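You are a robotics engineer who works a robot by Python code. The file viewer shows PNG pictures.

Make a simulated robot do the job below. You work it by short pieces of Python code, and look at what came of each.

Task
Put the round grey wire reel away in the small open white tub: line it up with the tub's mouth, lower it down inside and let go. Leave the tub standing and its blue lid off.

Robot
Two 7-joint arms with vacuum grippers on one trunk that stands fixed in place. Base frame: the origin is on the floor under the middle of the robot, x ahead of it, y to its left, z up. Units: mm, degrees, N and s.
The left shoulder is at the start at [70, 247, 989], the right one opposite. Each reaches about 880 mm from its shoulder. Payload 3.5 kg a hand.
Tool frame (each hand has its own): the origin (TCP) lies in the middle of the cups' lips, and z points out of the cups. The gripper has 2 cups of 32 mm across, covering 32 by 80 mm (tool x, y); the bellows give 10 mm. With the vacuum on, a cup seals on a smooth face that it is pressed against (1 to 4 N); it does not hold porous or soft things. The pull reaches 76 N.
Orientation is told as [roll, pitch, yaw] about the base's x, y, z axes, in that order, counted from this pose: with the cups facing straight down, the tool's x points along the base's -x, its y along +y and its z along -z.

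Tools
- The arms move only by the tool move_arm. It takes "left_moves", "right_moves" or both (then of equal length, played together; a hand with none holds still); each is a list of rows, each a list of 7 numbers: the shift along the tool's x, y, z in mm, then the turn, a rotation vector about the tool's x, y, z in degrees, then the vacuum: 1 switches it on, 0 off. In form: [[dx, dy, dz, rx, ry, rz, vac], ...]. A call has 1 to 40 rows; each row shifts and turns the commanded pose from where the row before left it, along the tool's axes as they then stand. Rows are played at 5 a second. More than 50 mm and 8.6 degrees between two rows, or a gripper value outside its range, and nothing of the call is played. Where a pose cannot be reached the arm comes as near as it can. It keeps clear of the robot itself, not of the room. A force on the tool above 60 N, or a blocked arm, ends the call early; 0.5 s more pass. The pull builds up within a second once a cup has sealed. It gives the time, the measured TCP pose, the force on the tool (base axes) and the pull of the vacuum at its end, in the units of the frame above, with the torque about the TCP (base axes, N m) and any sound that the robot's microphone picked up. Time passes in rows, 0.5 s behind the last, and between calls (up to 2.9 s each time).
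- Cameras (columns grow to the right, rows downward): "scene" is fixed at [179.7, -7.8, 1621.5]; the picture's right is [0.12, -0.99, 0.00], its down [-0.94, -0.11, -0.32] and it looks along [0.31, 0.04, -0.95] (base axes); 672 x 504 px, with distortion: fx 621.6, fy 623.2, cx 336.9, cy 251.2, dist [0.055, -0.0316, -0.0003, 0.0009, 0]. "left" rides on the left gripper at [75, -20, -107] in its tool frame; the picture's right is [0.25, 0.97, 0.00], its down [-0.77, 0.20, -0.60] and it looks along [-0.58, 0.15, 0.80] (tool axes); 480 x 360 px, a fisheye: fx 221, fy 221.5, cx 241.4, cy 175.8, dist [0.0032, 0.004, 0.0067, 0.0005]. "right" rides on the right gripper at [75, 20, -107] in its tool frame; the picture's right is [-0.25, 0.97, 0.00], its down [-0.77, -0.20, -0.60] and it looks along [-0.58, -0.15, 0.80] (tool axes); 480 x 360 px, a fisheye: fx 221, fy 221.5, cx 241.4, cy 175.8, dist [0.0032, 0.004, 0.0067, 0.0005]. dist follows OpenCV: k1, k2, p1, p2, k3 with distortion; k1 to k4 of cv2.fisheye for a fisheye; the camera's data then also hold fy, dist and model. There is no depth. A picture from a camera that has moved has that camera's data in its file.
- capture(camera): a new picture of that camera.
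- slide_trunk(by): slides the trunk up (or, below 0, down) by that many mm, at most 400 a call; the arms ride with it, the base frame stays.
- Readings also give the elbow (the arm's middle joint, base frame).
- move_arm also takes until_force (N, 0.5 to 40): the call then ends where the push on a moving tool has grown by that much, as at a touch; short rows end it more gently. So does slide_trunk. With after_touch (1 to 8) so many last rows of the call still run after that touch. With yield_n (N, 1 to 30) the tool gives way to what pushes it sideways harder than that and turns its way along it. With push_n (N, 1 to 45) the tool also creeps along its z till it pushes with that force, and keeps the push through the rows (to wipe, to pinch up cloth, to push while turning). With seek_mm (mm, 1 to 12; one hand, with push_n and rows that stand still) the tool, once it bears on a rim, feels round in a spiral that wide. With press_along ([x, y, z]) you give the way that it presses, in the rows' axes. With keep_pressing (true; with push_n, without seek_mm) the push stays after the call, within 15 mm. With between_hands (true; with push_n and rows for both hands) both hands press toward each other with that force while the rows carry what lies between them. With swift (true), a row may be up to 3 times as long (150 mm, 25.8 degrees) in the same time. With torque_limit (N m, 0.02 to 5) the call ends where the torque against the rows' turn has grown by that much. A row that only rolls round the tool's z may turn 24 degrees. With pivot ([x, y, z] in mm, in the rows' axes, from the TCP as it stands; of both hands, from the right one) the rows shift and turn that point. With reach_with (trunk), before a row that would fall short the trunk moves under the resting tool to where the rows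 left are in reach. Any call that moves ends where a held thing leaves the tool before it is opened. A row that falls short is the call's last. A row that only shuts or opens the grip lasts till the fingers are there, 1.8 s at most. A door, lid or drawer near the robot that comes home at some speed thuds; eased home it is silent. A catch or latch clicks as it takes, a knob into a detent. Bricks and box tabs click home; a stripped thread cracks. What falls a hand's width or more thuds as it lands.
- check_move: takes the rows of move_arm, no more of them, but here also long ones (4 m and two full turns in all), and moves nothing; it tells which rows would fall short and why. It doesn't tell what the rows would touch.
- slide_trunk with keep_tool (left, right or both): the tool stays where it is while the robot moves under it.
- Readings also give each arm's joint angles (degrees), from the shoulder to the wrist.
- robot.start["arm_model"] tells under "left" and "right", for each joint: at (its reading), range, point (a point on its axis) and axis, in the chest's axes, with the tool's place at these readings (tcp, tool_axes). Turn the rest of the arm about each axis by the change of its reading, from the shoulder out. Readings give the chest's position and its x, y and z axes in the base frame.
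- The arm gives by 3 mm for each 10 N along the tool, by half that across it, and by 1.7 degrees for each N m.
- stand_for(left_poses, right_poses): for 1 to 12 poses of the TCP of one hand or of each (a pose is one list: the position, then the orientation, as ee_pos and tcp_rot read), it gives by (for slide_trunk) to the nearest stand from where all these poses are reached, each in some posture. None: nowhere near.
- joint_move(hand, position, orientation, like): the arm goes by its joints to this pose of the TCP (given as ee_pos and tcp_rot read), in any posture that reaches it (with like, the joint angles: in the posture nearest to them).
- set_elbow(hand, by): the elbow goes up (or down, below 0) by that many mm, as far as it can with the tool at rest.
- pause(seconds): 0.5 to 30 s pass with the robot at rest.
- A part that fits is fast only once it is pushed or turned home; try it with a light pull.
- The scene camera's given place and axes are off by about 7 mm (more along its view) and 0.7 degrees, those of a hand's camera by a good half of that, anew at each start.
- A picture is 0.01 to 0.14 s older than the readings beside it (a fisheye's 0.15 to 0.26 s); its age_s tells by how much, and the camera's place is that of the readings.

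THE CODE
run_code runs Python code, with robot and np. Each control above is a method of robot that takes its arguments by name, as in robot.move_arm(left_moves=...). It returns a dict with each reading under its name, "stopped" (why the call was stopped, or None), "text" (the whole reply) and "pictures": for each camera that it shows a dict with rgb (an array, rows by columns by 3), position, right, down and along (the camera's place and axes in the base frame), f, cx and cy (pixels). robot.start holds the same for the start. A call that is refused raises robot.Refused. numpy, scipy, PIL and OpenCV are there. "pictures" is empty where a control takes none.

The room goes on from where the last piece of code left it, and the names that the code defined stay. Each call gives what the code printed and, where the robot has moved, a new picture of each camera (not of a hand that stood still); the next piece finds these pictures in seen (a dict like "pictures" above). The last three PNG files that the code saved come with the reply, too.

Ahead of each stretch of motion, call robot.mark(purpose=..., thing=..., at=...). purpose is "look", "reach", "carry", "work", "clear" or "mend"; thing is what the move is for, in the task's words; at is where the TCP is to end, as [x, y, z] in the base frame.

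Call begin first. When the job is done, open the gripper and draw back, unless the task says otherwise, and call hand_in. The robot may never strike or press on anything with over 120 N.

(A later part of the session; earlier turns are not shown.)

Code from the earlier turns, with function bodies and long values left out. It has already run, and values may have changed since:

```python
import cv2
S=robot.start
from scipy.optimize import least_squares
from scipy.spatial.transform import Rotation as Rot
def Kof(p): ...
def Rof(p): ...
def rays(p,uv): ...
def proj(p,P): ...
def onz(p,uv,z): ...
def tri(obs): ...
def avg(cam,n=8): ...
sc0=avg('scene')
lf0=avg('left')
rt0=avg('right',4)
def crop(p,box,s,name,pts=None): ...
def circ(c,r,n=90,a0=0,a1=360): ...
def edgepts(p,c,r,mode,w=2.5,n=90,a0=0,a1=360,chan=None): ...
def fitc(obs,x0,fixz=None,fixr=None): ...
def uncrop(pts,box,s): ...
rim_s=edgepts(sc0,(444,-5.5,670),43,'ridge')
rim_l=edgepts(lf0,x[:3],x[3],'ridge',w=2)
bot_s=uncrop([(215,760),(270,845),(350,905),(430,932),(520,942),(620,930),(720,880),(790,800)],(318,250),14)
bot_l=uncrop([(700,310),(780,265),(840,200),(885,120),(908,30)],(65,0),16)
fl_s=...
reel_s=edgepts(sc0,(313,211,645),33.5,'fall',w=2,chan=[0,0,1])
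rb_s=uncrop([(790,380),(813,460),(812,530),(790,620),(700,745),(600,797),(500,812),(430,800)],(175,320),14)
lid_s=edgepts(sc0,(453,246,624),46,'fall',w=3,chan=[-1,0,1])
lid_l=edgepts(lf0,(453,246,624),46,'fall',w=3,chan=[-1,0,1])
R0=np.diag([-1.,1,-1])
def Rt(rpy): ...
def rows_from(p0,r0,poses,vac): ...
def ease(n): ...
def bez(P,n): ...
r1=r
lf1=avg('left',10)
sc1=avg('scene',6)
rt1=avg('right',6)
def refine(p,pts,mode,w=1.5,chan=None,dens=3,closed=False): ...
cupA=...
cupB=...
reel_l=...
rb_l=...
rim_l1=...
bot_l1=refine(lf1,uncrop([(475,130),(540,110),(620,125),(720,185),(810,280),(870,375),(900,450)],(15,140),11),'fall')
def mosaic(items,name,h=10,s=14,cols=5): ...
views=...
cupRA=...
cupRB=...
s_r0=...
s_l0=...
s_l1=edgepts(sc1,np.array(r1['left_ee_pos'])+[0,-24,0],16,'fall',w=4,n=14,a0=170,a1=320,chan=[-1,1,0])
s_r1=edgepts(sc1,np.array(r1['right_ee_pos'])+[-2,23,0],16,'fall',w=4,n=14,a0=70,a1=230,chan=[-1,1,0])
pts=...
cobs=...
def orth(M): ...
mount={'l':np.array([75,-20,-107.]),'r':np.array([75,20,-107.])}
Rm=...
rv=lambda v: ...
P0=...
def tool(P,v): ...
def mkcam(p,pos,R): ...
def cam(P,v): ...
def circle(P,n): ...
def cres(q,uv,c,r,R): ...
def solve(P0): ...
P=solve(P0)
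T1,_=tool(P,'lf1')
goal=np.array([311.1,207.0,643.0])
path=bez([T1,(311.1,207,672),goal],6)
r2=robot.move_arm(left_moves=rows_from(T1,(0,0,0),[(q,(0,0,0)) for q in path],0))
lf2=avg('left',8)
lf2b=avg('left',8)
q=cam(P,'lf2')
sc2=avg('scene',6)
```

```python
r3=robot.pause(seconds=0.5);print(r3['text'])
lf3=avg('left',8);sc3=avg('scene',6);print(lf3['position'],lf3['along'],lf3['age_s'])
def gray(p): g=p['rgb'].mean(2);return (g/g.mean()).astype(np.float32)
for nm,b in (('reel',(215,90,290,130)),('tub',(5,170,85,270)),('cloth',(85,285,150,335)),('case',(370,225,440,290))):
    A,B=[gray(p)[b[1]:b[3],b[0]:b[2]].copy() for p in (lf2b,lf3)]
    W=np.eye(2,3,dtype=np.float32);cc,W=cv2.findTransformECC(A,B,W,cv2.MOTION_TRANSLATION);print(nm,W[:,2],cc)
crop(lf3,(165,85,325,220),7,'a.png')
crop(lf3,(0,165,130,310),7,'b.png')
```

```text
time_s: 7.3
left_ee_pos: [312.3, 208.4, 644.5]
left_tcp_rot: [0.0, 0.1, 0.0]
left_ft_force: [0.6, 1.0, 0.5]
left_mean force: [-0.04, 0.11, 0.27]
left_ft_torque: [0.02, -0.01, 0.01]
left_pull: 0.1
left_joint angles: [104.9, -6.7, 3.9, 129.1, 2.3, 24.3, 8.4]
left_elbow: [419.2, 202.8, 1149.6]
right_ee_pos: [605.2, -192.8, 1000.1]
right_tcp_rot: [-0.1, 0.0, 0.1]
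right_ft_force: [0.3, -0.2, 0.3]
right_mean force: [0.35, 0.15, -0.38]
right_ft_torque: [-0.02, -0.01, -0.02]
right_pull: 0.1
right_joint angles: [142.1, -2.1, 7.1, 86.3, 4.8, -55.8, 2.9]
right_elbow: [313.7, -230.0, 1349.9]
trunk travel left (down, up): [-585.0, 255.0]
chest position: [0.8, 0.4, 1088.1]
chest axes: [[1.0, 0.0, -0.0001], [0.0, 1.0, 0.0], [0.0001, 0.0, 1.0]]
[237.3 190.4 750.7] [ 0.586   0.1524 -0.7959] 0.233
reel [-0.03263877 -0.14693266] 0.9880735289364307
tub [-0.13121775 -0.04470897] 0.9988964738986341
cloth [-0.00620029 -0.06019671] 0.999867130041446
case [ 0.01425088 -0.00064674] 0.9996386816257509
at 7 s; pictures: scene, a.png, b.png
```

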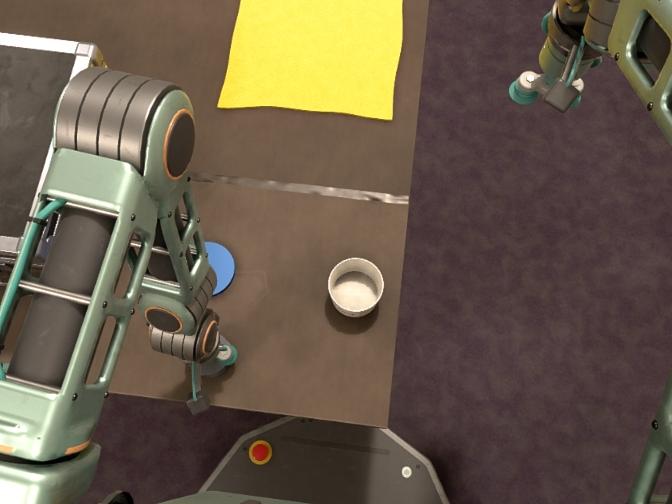

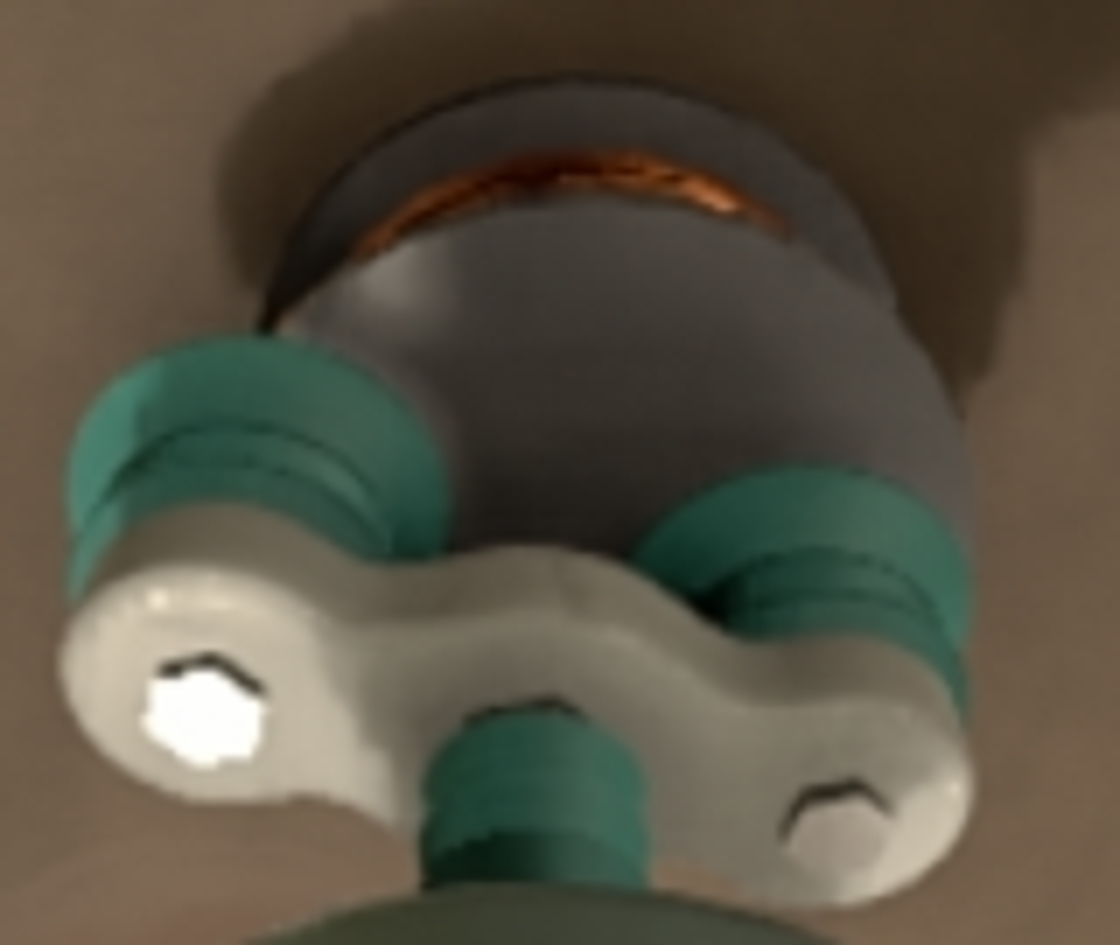

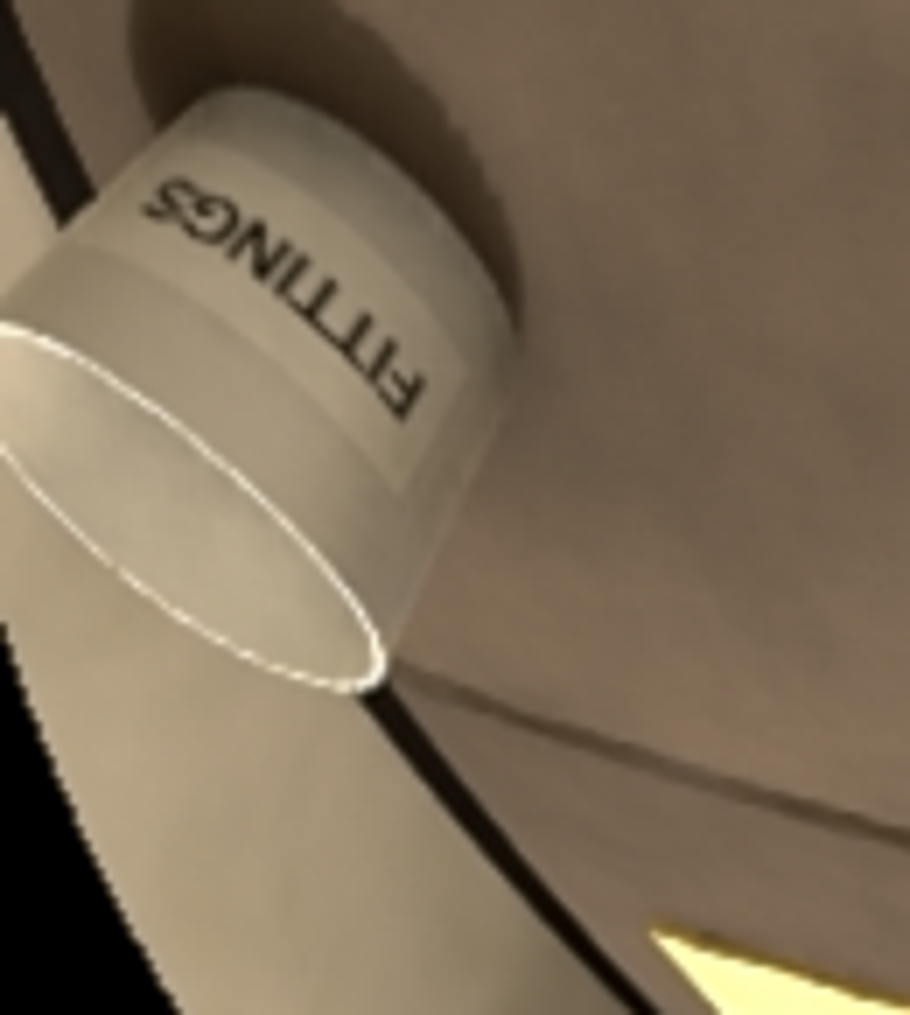

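```python
views['lf2']=(lf3,'l',(r3['left_ee_pos'],r3['left_tcp_rot']))
reel_l2=np.r_[refine(lf3,uncrop([(285,318),(320,290),(345,272)],(165,85),7),'fall',chan=[0,0,1]),
 refine(lf3,uncrop([(380,252),(470,213),(570,198),(680,205),(780,240)],(165,85),7),'fall',chan=[-.3,0,1]),
 refine(lf3,uncrop([(905,325),(940,372),(958,410)],(165,85),7),'fall',chan=[0,0,1]),
 refine(lf3,uncrop([(968,440),(975,490),(973,530)],(165,85),7),'fall',chan=[-1,0,1],w=2)]
rb_l2=refine(lf3,uncrop([(310,225),(370,158),(460,105),(570,82),(680,95),(780,145),(850,215),(885,280)],(165,85),7),'fall',chan=[0,0,1])
rim_l2=refine(lf3,uncrop([(15,328),(90,358),(180,425),(270,510),(345,597),(380,660),(360,687),(300,678),(220,640),(130,578),(60,515),(15,462)],(0,165),7),'ridge')
bot_l2=refine(lf3,uncrop([(200,100),(240,86),(300,100),(370,145),(440,210),(490,275),(512,320)],(0,165),7),'fall')
s_l2=refine(sc3,uncrop([(720,355),(775,405),(802,480),(785,560),(735,620),(660,645)],(180,320),14),'fall',chan=[-1,1,0])
cobs+=[('lf2','reel',reel_l2,.4),('lf2','rb',rb_l2,.4),('lf2','rim',rim_l2,.25),('lf2','bot',bot_l2,.4),('sc',('lf2',-24),s_l2,.4)]
cobs=[o for o in cobs if not(o[0]=='sc' and o[1]==('lf1',-24))]
pts['c1'].append(('lf2',tuple(uncrop([(645,927)],(0,165),7)[0])))
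loose={'lf1':[8,8,8,.6,.6,.6]};dflt=[.8,.8,.8,.1,.1,.1]
def solve(P0,rep=True):
    keys=list(P0);ix=np.cumsum([0]+[len(P0[k]) for k in keys]);un=lambda x:{k:x[ix[i]:ix[i+1]] for i,k in enumerate(keys)}
    def f(x,rep=False):
        P=un(x);C={v:cam(P,v) for v in views};o=[]
        for v,n,uv,s in cobs:
            e=cres(C[v],uv,*circle(P,n));o.append(e/s*min(1,np.sqrt(12/len(uv))))
            if rep:print(v,n,len(uv),e.mean().round(2),e.std().round(2),end=' | ')
        for k,L in pts.items():
            for v,uv in L:
                e=proj(C[v],P[k])[0]-uv;o.append(e/.4)
                if rep:print(k,v,e.round(2),end=';')
        o.append(P['s']/[5,5,8,.5,.5,.5])
        for k in 'lr':o.append(P[k]/[3,3,3,.3,.3,.3])
        for v in views:
            if views[v][1]!='s':o.append(P[v]/loose.get(v,dflt))
        o.append((P['lip']-[-.5,16])/[.7,.2])
        if 'held' in P:o.append(P['held'][3:5]/2)
        return np.concatenate(o)
    R=least_squares(f,np.concatenate([P0[k] for k in keys]));f(R.x,rep);print('\ncost',R.cost)
    sd=un(np.sqrt(np.diag(np.linalg.inv(R.jac.T@R.jac))));P=un(R.x)
    for k in keys:print(k,P[k].round(2),'+-',sd[k].round(2))
    return P
P=solve(P);T2,R2=tool(P,'lf2');print(T2,'reel-TCP',P['reel'][:3]-T2)
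loose={'lf1':[1.5,1.5,1.5,.5,.5,.5]};dflt=[1.5,1.5,1.5,.5,.5,.5]
Pb=solve(P,False);Tb,_=tool(Pb,'lf2');print(Tb,'reel-TCP',Pb['reel'][:3]-Tb)
```

```text
sc rim 90 0.02 0.11 | lf0 rim 46 0.01 0.24 | lf1 rim 48 -0.01 0.11 | sc bot 8 -0.03 0.21 | lf0 bot 5 0.15 0.06 | lf1 bot 21 0.06 0.12 | sc floor 10 -0.0 0.22 | sc reel 88 0.11 0.37 | lf1 reel 56 -0.04 0.4 | sc rb 8 -0.14 0.37 | lf1 rb 23 -0.09 0.26 | sc lid 90 -0.08 0.16 | lf0 lid 65 0.09 0.1 | lf1 ('lf1', -24) 30 -0.0 0.12 | lf1 ('lf1', 24) 24 0.0 0.17 | rt0 ('rt0', 24) 24 -0.03 0.09 | rt0 ('rt0', -24) 21 0.04 0.15 | sc ('rt0', 24) 21 0.05 0.07 | sc ('lf0', -24) 21 0.07 0.13 | sc ('rt1', 24) 14 0.02 0.08 | lf2 reel 42 -0.11 0.56 | lf2 rb 24 0.19 0.31 | lf2 rim 36 -0.07 0.15 | lf2 bot 21 -0.1 0.16 | sc ('lf2', -24) 18 -0.01 0.21 | c1 sc [-0.    0.29];c1 lf0 [-0.13  0.37];c1 rt0 [-0.2   0.07];c1 rt1 [ 0.   -0.12];c1 lf1 [ 0.34 -0.18];c1 lf2 [-0.08  0.35];c2 sc [-0.01  0.16];c2 rt0 [-0.08  0.27];c2 rt1 [ 0.14 -0.06];c3 lf0 [ 0.04 -0.12];c3 rt0 [-0.04  0.12];c3 rt1 [ 0.06 -0.01];
cost 77.48786481185617
s [ 0.04  3.1   5.55 -0.16  0.09  0.26] +- [1.88 2.2  1.43 0.13 0.12 0.1 ]
l [-1.84  1.1  -2.99 -0.18  0.04  0.  ] +- [0.26 0.3  0.71 0.11 0.11 0.1 ]
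r [ 5.55  4.78 -1.36 -0.02 -0.19  0.15] +- [0.34 0.39 0.74 0.15 0.15 0.11]
lf0 [ 0.41 -0.23  0.08  0.04 -0.02 -0.03] +- [0.62 0.63 0.66 0.08 0.09 0.08]
lf1 [ 2.26  1.18  4.72  0.19 -0.2   0.04] +- [0.71 0.72 0.87 0.17 0.16 0.1 ]
rt0 [ 0.25  0.42 -0.25 -0.03 -0.06 -0.09] +- [0.58 0.55 0.7  0.09 0.09 0.09]
rt1 [-0.61  0.26 -0.18  0.04  0.04  0.04] +- [0.61 0.57 0.7  0.09 0.08 0.09]
tub [444.09  -4.03 671.93  42.82  40.45  38.8 ] +- [0.65 0.56 1.14 0.11 0.25 0.27]
zt [612.51] +- [1.19]
reel [312.28 214.1  643.04  34.33] +- [0.67 0.63 1.18 0.11]
lid [453.18 248.75 622.88  47.82] +- [0.9  0.77 2.47 0.33]
lip [-0.22 16.36] +- [0.66 0.06]
c1 [774.99 -35.28 618.14] +- [1.35 1.01 1.65]
c2 [761.01 288.14 617.73] +- [2.07 1.64 3.17]
c3 [1096.41  -26.11  620.23] +- [3.75 1.6  3.16]
lf2 [-0.08 -0.55  0.25 -0.07  0.02  0.07] +- [0.65 0.6  0.73 0.09 0.09 0.08]
[312.17410541 208.75180641 644.30327993] reel-TCP [ 0.10870035  5.34362842 -1.26198674]

cost 77.54275273133368
s [ 0.59  1.87  4.46 -0.13  0.12  0.36] +- [2.56 2.58 2.02 0.15 0.16 0.15]
l [-1.81  1.05 -2.94 -0.22  0.03  0.03] +- [0.43 0.47 0.74 0.19 0.21 0.12]
r [ 5.33  4.67 -1.53 -0.03 -0.05  0.08] +- [0.47 0.53 0.77 0.21 0.24 0.14]
lf0 [-0.36 -0.99 -0.47  0.14 -0.09  0.06] +- [1.06 1.05 1.14 0.23 0.24 0.2 ]
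lf1 [ 1.87  0.69  2.8   0.14 -0.22  0.17] +- [0.92 0.91 1.   0.22 0.23 0.17]
rt0 [-0.2   0.76 -0.48 -0.16 -0.2  -0.22] +- [1.04 0.96 1.29 0.26 0.27 0.24]
rt1 [-1.    0.4  -0.49 -0.02 -0.08 -0.01] +- [1.1  0.98 1.27 0.25 0.26 0.25]
tub [444.24  -4.36 670.    42.84  40.5   38.8 ] +- [0.95 0.86 1.37 0.13 0.27 0.29]
zt [610.55] +- [1.44]
reel [311.91 213.64 641.15  34.34] +- [0.95 0.91 1.39 0.12]
lid [453.05 248.76 620.39  47.92] +- [1.18 1.04 2.71 0.34]
lip [-0.22 16.35] +- [0.66 0.06]
c1 [775.62 -35.17 615.99] +- [1.9  1.48 1.98]
c2 [761.13 288.61 615.67] +- [2.62 1.96 3.62]
c3 [1098.3   -26.21  618.14] +- [4.78 2.33 3.91]
lf2 [-0.36 -1.03 -1.53 -0.15  0.11  0.21] +- [0.93 0.9  1.05 0.22 0.23 0.18]
[311.78413507 208.28112251 642.4516183 ] reel-TCP [ 0.12883372  5.35817681 -1.30282321]
at 7 s; pictures: none, as the robot has not moved
```

```python
loose={'lf1':[8,8,8,.6,.6,.6]};dflt=[.8,.8,.8,.1,.1,.1]
robot.mark(purpose='reach',thing='round grey wire reel',at=[312,207,639])
r4=robot.move_arm(left_moves=[[0,-1.7,0.2,0,0,0,0]]+[[0,0,d,0,0,0,1] for d in (0.8,1.2,1.2,1.2,1.0)],until_force=6);print(r4['text'])
```

```text
time_s: 9.2
left_ee_pos: [311.5, 207.9, 642.5]
left_tcp_rot: [0.8, 0.0, 0.0]
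left_ft_force: [0.8, 0.1, 0.8]
left_ft_torque: [0.22, 0.01, 0.0]
left_pull: 37.2
left_joint angles: [104.8, -7.8, 4.4, 128.7, 3.3, 23.9, 10.0]
left_elbow: [421.0, 194.9, 1148.6]
right_ee_pos: [605.1, -192.8, 1000.1]
right_tcp_rot: [-0.1, 0.0, 0.1]
right_ft_force: [-0.4, 0.6, 0.0]
right_ft_torque: [0.05, 0.0, -0.02]
right_pull: 0.0
right_joint angles: [142.1, -2.1, 7.1, 86.3, 4.8, -55.8, 2.9]
right_elbow: [313.7, -230.0, 1349.9]
left joints allow a turn about the tool's z of: [180.0, -170.0]
trunk travel left (down, up): [-585.0, 255.0]
chest position: [0.7, 0.3, 1088.1]
chest axes: [[1.0, 0.0, 0.0], [0.0, 1.0, 0.0001], [0.0, -0.0001, 1.0]]
stopped in row 5 (left hand): the force on the tool changed by as much as was asked; the commanded pose now lies on the row's line, as far along as the tool got
at 9 s; pictures: scene, left
```

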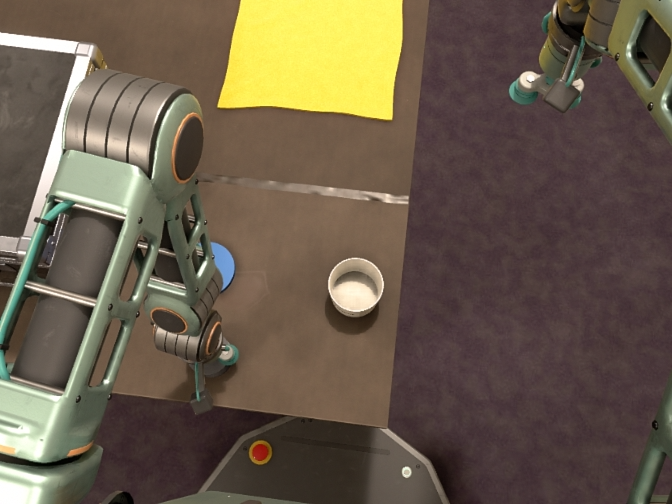

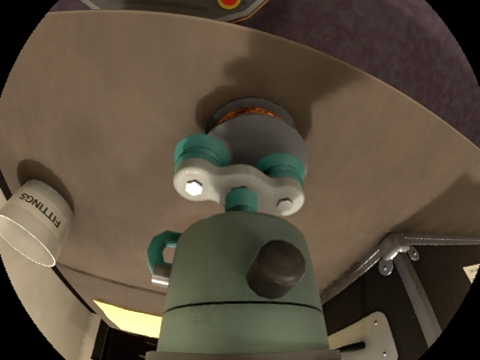

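```python
lf4=avg('left',8);sc4=avg('scene',6)
crop(lf4,(165,85,325,220),7,'a.png')
crop(sc4,(180,320,250,390),14,'c.png')
print(lf4['position'],lf4['right'],lf4['along'])
```

```text
[236.5 185.3 749.9] [-0.2496  0.9683  0.0138] [ 0.5843  0.162  -0.7952]
at 9 s; pictures: a.png, c.png
```

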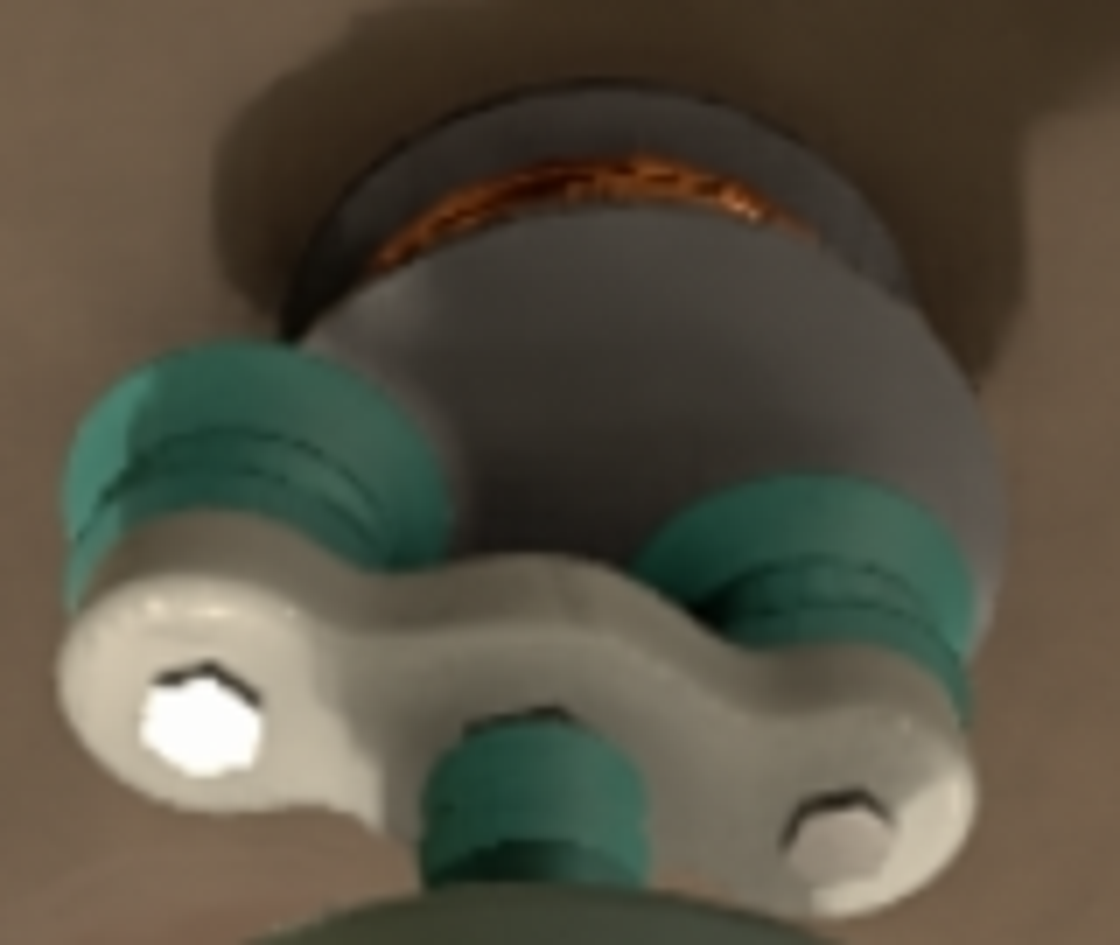

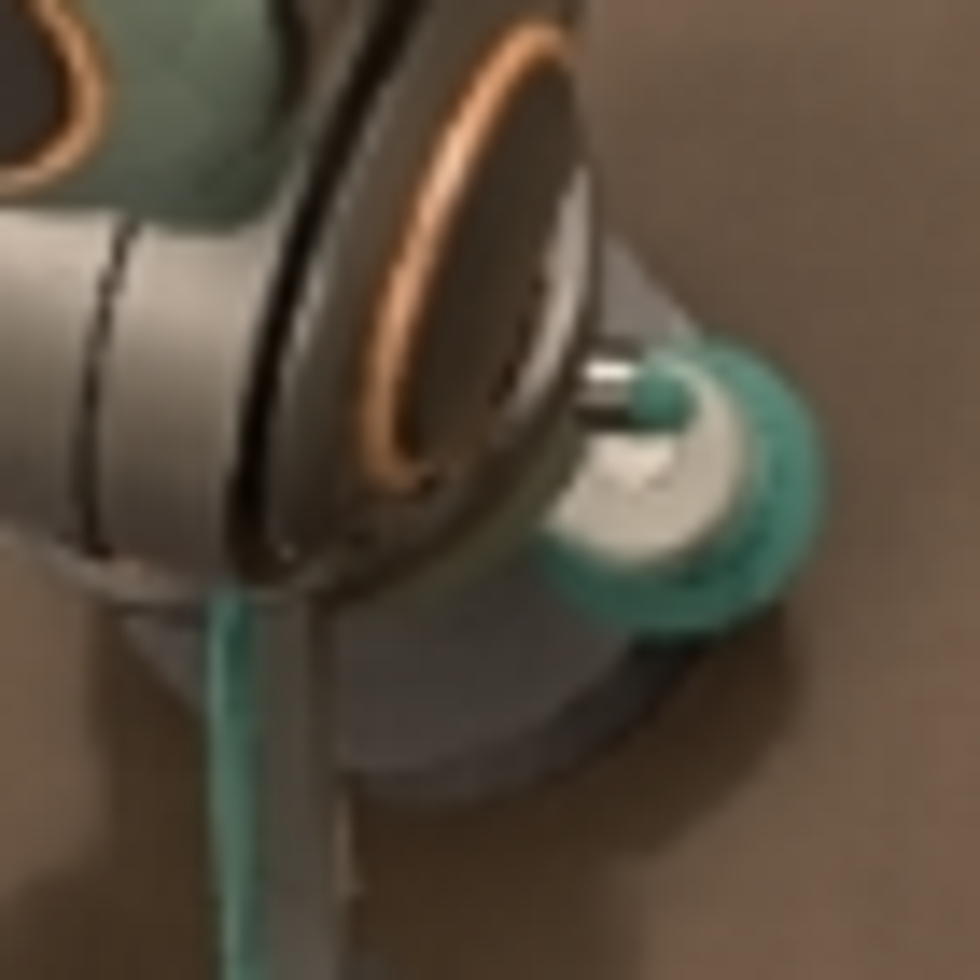

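```python
T4=np.array([312.0,207.0,642.0]);hov=np.array([444.0,-10.0,715.0])
robot.mark(purpose='carry',thing='round grey wire reel',at=hov.tolist())
path=bez([T4,(312,207,735),(330,185,735),(444,-10,755),hov],16)
rows=rows_from(T4,(0,0,0),[(q,(0,0,0)) for q in path],1)+[[0,0,0,0,0,0,1]]*2
c=robot.check_move(left_moves=rows);print(c['text']);print(path.round(0))
if 'every row' in c['text']:
    r5=robot.move_arm(left_moves=rows);print(r5['text'])
```

```text
every row is in reach
[[312. 207. 645.]
 [312. 207. 654.]
 [313. 206. 669.]
 [316. 202. 688.]
 [323. 190. 707.]
 [336. 171. 721.]
 [351. 146. 730.]
 [367. 120. 735.]
 [383.  94. 737.]
 [398.  68. 738.]
 [412.  44. 737.]
 [424.  24. 735.]
 [434.   7. 730.]
 [441.  -5. 725.]
 [444. -10. 718.]
 [444. -10. 715.]]
time_s: 12.8
left_ee_pos: [443.4, -10.8, 715.7]
left_tcp_rot: [0.2, -0.2, 0.0]
left_ft_force: [0.3, 0.9, -0.2]
left_mean force: [-0.1, 0.39, -0.71]
left_ft_torque: [0.29, -0.02, 0.0]
left_pull: 38.2
left_joint angles: [111.0, -13.3, 38.1, 99.6, 31.7, -12.1, 19.5]
left_elbow: [398.5, 144.7, 1189.7]
right_ee_pos: [605.2, -192.9, 1000.1]
right_tcp_rot: [-0.1, 0.0, 0.1]
right_ft_force: [-0.2, 0.0, 0.2]
right_mean force: [0.16, -0.16, 0.24]
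right_ft_torque: [-0.03, 0.03, -0.03]
right_pull: 0.0
right_joint angles: [142.2, -2.1, 7.1, 86.2, 4.8, -55.9, 2.9]
right_elbow: [312.5, -231.9, 1350.2]
left joints allow a turn about the tool's z of: [70.0, -170.0]
trunk travel left (down, up): [-585.0, 255.0]
chest position: [1.4, 0.4, 1088.2]
chest axes: [[1.0, 0.0, -0.0001], [0.0, 1.0, 0.0002], [0.0001, -0.0002, 1.0]]
at 13 s; pictures: scene, left
```

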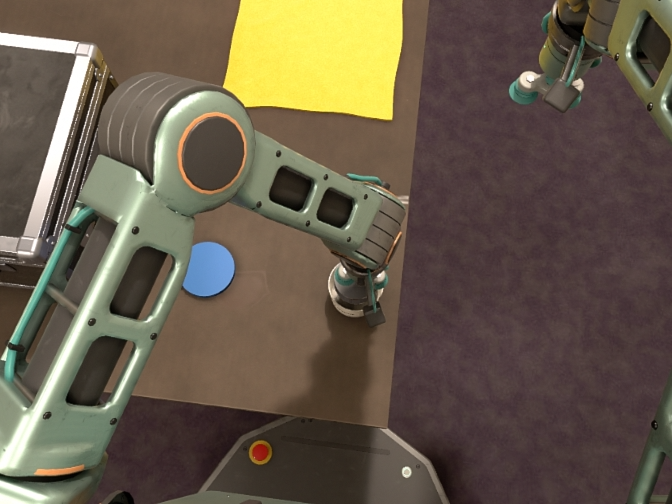

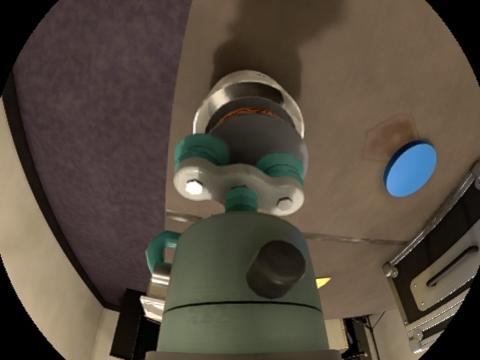

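```python
lf5=avg('left',10);sc5=avg('scene',6)
views['lf5']=(lf5,'l',(r5['left_ee_pos'],r5['left_tcp_rot']));P['lf5']=np.zeros(6)
q=cam(P,'lf5');T5,R5=tool(P,'lf5');print(T5)
def tc(T,R,c,r,n=90): return T+circ(c,r,n)@R.T
crop(lf5,(165,60,325,200),7,'a.png')
crop(lf5,(165,60,325,200),7,'b.png',[proj(q,circ(*circle(P,'rim')[:2])),proj(q,circ(*circle(P,'bot')[:2])),proj(q,tc(T5,R5,(0,8,0),34.3)),proj(q,tc(T5,R5,(0,8,30.5),34.3)),proj(q,np.r_[tc(T5,R5,(0,24,-.2),16.36),tc(T5,R5,(0,-24,-.2),16.36)])])
qs=cam(P,'sc')
crop(sc5,(318,250,394,326),14,'c.png',[proj(qs,circ(*circle(P,'rim')[:2])),proj(qs,tc(T5,R5,(0,8,0),34.3)),proj(qs,np.r_[tc(T5,R5,(0,24,-.2),16.36),tc(T5,R5,(0,-24,-.2),16.36)])])
```

```text
[443.29696847 -10.46774469 716.07414657]
at 13 s; pictures: a.png, b.png, c.png
```

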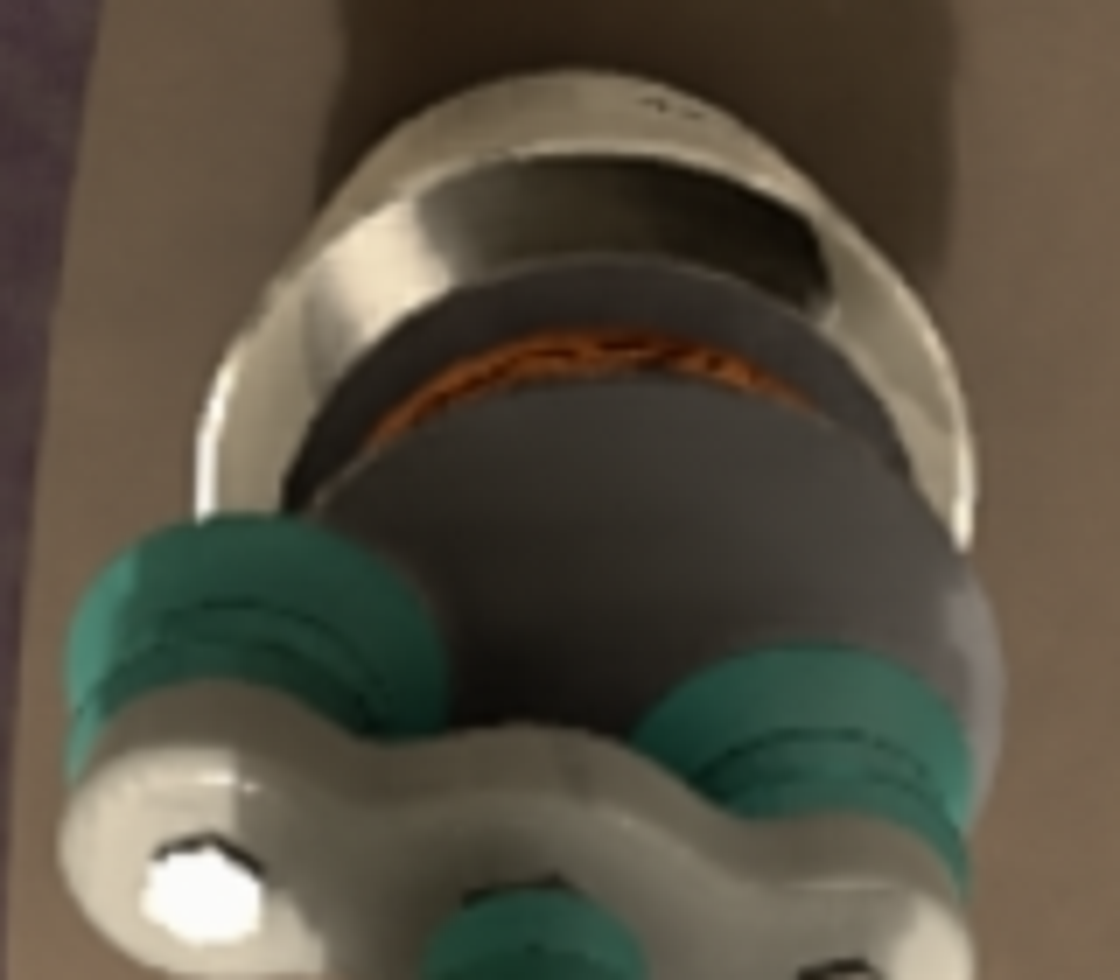

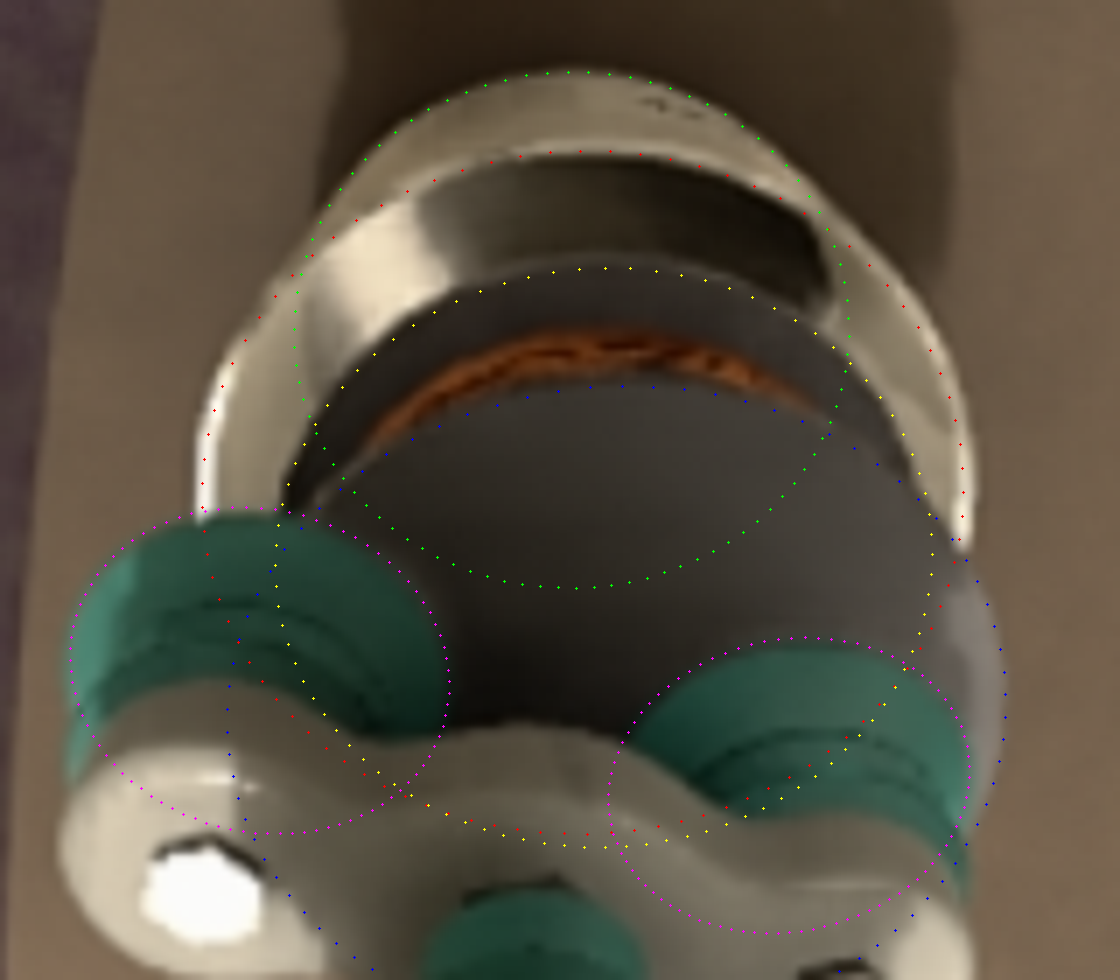

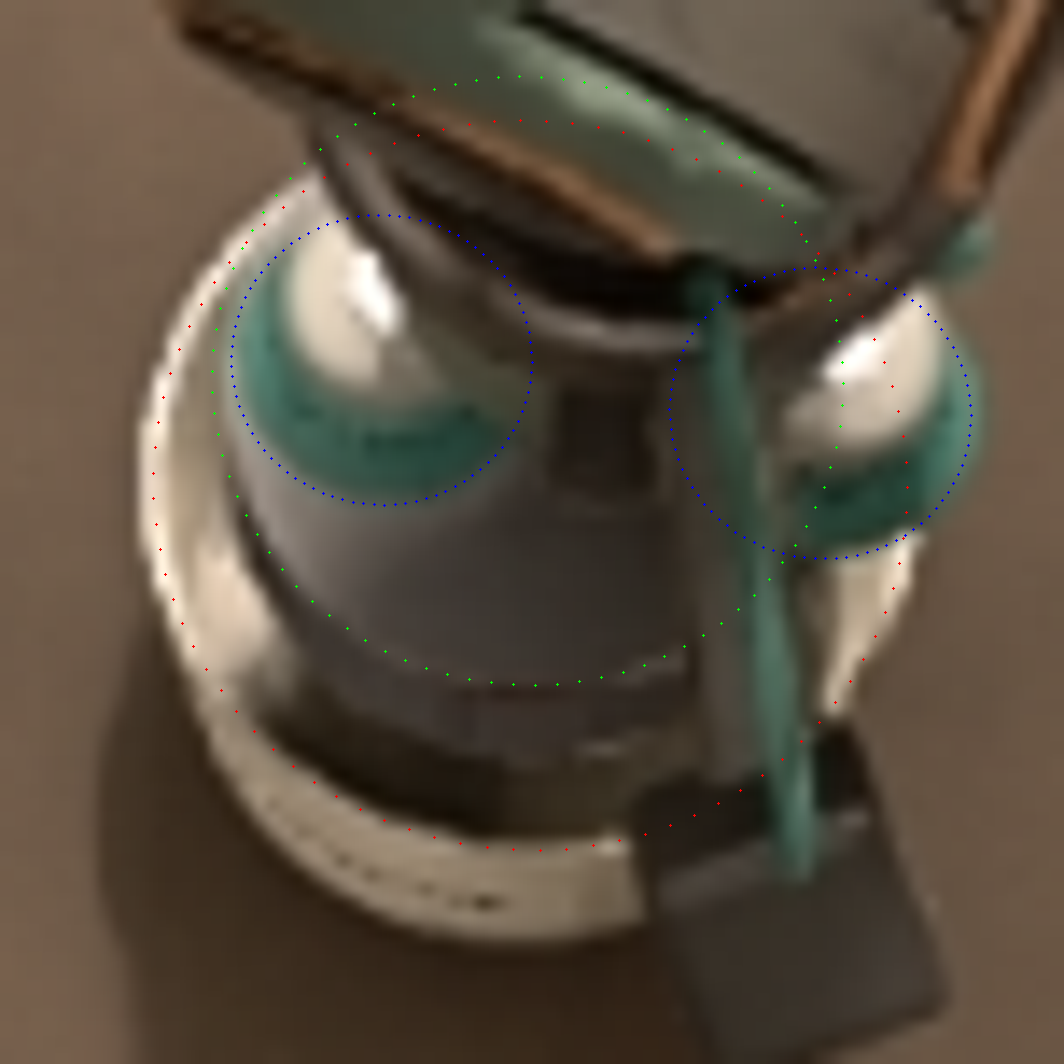

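```python
B=(165,60)
rim_l5=np.r_[refine(lf5,uncrop([(206,510),(207,440),(222,375)],B,7),'ridge'),refine(lf5,uncrop([(540,149),(620,148),(700,162),(780,195),(860,252),(925,330),(960,420),(965,520)],B,7),'ridge')]
bot_l5=refine(lf5,uncrop([(350,178),(410,118),(490,80),(575,68),(660,82),(730,115),(780,155)],B,7),'fall')
q=cam(P,'lf5')
lid_l5=edgepts(q,P['lid'][:3],P['lid'][3],'fall',w=3,chan=[-1,0,1],n=40)
cobs+=[('lf5','rim',rim_l5,.3),('lf5','bot',bot_l5,.4),('lf5','lid',lid_l5,.8)]
sA=refine(sc5,uncrop([(965,340),(983,410),(965,480),(925,528)],(318,250),14),'fall',chan=[-1,1,0])
sB=refine(sc5,uncrop([(490,455),(440,492),(370,503),(300,475),(250,415),(240,340),(265,270)],(318,250),14),'fall',chan=[-1,1,0])
cobs+=[('sc',('lf5',-24),sA,.4),('sc',('lf5',24),sB,.4)]
P=solve(P,False);q=cam(P,'lf5');T5,R5=tool(P,'lf5');print('T',T5,'tub-T',P['tub'][:3]-T5,Rot.from_matrix(R5@R0).as_euler('xyz',degrees=True))
top=np.r_[refine(lf5,uncrop([(380,448),(480,398),(600,378),(720,388),(820,420)],B,7),'fall',chan=[-.3,0,1]),refine(lf5,uncrop([(975,585),(998,640),(1003,710),(990,780)],B,7),'fall',chan=[0,0,1])]
botm=refine(lf5,uncrop([(283,485),(320,400),(400,320),(470,282),(600,260),(720,275),(830,335),(880,395),(905,450)],B,7),'rise')
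def f(x):
    R=R5@rv([x[4],0,0]);c=T5+R5@[x[0],x[1],-1]
    return np.r_[cres(q,top[:-12],c+R[:,2]*2,x[2],R),cres(q,top[-12:],c,x[2],R),cres(q,botm,c+R[:,2]*x[3],x[2],R),x[4]/2]
s=least_squares(f,[0,8,34,31,0]);print('held',s.x,s.fun.std())
# wall thickness from the lit rim
g=lf5['rgb'].mean(2);print(g[127,188:201].round(0))
print('edges',np.linalg.norm(onz(q,uncrop([(196,480),(217,480)],B,7),P['tub'][2])[:,:2]-P['tub'][:2],axis=1))
```

```text
cost 90.35204667193706
s [ 0.39  4.49  5.28 -0.22  0.12  0.2 ] +- [1.79 1.98 1.34 0.11 0.11 0.1 ]
l [-1.9   0.99 -3.04 -0.24  0.11 -0.01] +- [0.26 0.26 0.71 0.1  0.11 0.09]
r [ 5.59  4.92 -1.37  0.03 -0.18  0.17] +- [0.33 0.38 0.74 0.15 0.15 0.11]
lf0 [ 0.3  -0.22  0.02 -0.   -0.05 -0.01] +- [0.6  0.61 0.63 0.08 0.08 0.08]
lf1 [ 2.15  1.37  4.33  0.12 -0.28 -0.02] +- [0.63 0.67 0.75 0.16 0.15 0.09]
rt0 [ 0.07  0.57 -0.42 -0.03 -0.06 -0.09] +- [0.55 0.51 0.69 0.09 0.08 0.09]
rt1 [-0.75  0.51 -0.36  0.04  0.04  0.04] +- [0.59 0.54 0.69 0.09 0.08 0.09]
tub [443.88  -4.14 671.57  42.89  40.18  38.84] +- [0.53 0.46 0.97 0.1  0.18 0.26]
zt [611.9] +- [1.02]
reel [312.28 214.21 642.54  34.35] +- [0.59 0.57 1.04 0.11]
lid [453.24 248.79 621.49  47.79] +- [0.72 0.7  1.3  0.27]
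lip [-0.22 16.4 ] +- [0.66 0.06]
c1 [774.79 -35.47 617.72] +- [1.24 0.91 1.48]
c2 [760.72 287.64 617.43] +- [2.02 1.58 3.11]
c3 [1096.95  -26.21  619.22] +- [3.58 1.53 3.04]
lf2 [-0.18 -0.47  0.05 -0.09 -0.02  0.05] +- [0.58 0.54 0.61 0.08 0.09 0.07]
lf5 [ 0.53 -0.52  0.62  0.07  0.07 -0.  ] +- [0.48 0.43 0.61 0.09 0.09 0.09]
T [443.75998345 -10.91819824 716.65639407] tub-T [  0.11952932   6.78211153 -45.08614567] [ 0.14428312 -0.02286288 -0.05261789]
held [ 0.86820245  7.48552784 34.12905311 30.44458612  0.48728194] 0.48194943268599977
[ 91.  91.  89.  83.  97. 200. 238. 194. 130. 124. 126. 126. 123.]
edges [44.00956328 41.63116613]
at 13 s; pictures: none, as the robot has not moved
```

```python
tub=P['tub'][:3].copy()
robot.mark(purpose='carry',thing='round grey wire reel',at=[tub[0]+.3,tub[1]-1.1,650.0])
z=T5[2]+(668-T5[2])*ease(12)
u=np.clip((700-z)/32,0,1)
y0=T5[1]-tub[1]
off=y0+(-1.2-y0)*(0.25*ease(12)+0.75*u)
poses=[((T5[0]+.4*e,tub[1]+o,zz),(-10.2*uu,0,0)) for e,o,zz,uu in zip(ease(12),off,z,u)]
wall=lambda zz:38.7+3.3*(zz-614)/57.6
for p,rp in poses:
    R=Rt(rp);b=np.array(p)+R@[0,41.6,29.4];t=np.array(p)+R@[0,41.6,-1];fc=np.array(p)+R@[0,-40.2,-1]
    print(np.round(p,1),round(rp[0],1),[(round(a[2],1),round(wall(a[2])-abs(a[1]-tub[1]),1)) for a in (b,t,fc)])
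r6=robot.move_arm(left_moves=rows_from(T5,(0,0,0),poses,1)+[[0,0,0,0,0,0,1]]*2,until_force=4);print(r6['text'])
lf6=avg('left',10);sc6=avg('scene',6)
views['lf6']=(lf6,'l',(r6['left_ee_pos'],r6['left_tcp_rot']));P['lf6']=np.zeros(6)
q=cam(P,'lf6');T6,R6=tool(P,'lf6');print(T6)
crop(lf6,(145,70,345,230),6,'a.png',[proj(q,circ(*circle(P,'rim')[:2])),proj(q,circ(*circle(P,'bot')[:2]))])
qs=cam(P,'sc');crop(sc6,(318,250,394,326),14,'c.png',[proj(qs,circ(*circle(P,'rim')[:2]))])
```

```text
[443.8 -10.9 715.8] -0.0 [(np.float64(686.4), np.float64(8.0)), (np.float64(716.8), np.float64(9.7)), (np.float64(716.8), np.float64(-2.4))]
[443.8 -10.8 713.4] -0.0 [(np.float64(684.0), np.float64(7.8)), (np.float64(714.4), np.float64(9.5)), (np.float64(714.4), np.float64(-2.4))]
[443.8 -10.7 709.5] -0.0 [(np.float64(680.1), np.float64(7.5)), (np.float64(710.5), np.float64(9.2)), (np.float64(710.5), np.float64(-2.5))]
[443.9 -10.6 704.5] -0.0 [(np.float64(675.1), np.float64(7.0)), (np.float64(705.5), np.float64(8.8)), (np.float64(705.5), np.float64(-2.7))]
[443.9 -10.2 698.6] -0.4 [(np.float64(668.9), np.float64(6.6)), (np.float64(699.3), np.float64(8.1)), (np.float64(699.9), np.float64(-2.7))]
[444.   -9.2 692.3] -2.4 [(np.float64(661.2), np.float64(6.2)), (np.float64(691.6), np.float64(6.6)), (np.float64(695.0), np.float64(-1.9))]
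[444.   -8.2 686. ] -4.5 [(np.float64(653.5), np.float64(5.8)), (np.float64(683.8), np.float64(5.2)), (np.float64(690.1), np.float64(-1.0))]
[444.1  -7.3 680.2] -6.3 [(np.float64(646.4), np.float64(5.6)), (np.float64(676.6), np.float64(4.0)), (np.float64(685.6), np.float64(-0.2))]
[444.1  -6.5 675.1] -7.9 [(np.float64(640.3), np.float64(5.4)), (np.float64(670.4), np.float64(2.9)), (np.float64(681.7), np.float64(0.6))]
[444.1  -5.9 671.3] -9.2 [(np.float64(635.6), np.float64(5.3)), (np.float64(665.6), np.float64(2.1)), (np.float64(678.6), np.float64(1.2))]
[444.2  -5.5 668.8] -9.9 [(np.float64(632.7), np.float64(5.2)), (np.float64(662.6), np.float64(1.7)), (np.float64(676.8), np.float64(1.5))]
[444.2  -5.3 668. ] -10.2 [(np.float64(631.7), np.float64(5.2)), (np.float64(661.6), np.float64(1.5)), (np.float64(676.1), np.float64(1.7))]
time_s: 15.9
left_ee_pos: [443.2, -4.6, 666.7]
left_tcp_rot: [-10.2, 0.0, 0.0]
left_ft_force: [-1.0, 0.0, -0.4]
left_mean force: [-0.22, -0.16, 0.1]
left_ft_torque: [0.32, 0.0, 0.01]
left_pull: 37.7
left_joint angles: [103.3, -7.0, 34.4, 99.5, 22.1, -2.9, 13.1]
left_elbow: [418.2, 186.4, 1144.4]
right_ee_pos: [605.2, -192.9, 1000.0]
right_tcp_rot: [-0.1, 0.0, 0.1]
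right_ft_force: [-1.6, 1.0, 0.0]
right_mean force: [0.26, 0.25, 0.05]
right_ft_torque: [-0.01, -0.01, 0.0]
right_pull: 0.0
right_joint angles: [142.1, -2.1, 7.1, 86.2, 4.8, -55.9, 2.9]
right_elbow: [312.5, -231.9, 1350.2]
left joints allow a turn about the tool's z of: [110.0, -180.0]
trunk travel left (down, up): [-585.0, 255.0]
chest position: [1.4, 0.4, 1088.3]
chest axes: [[1.0, 0.0, -0.0001], [0.0, 1.0, 0.0002], [0.0001, -0.0002, 1.0]]
[443.58931893  -4.84194242 667.49927511]
at 16 s; pictures: scene, left, a.png, c.png
```

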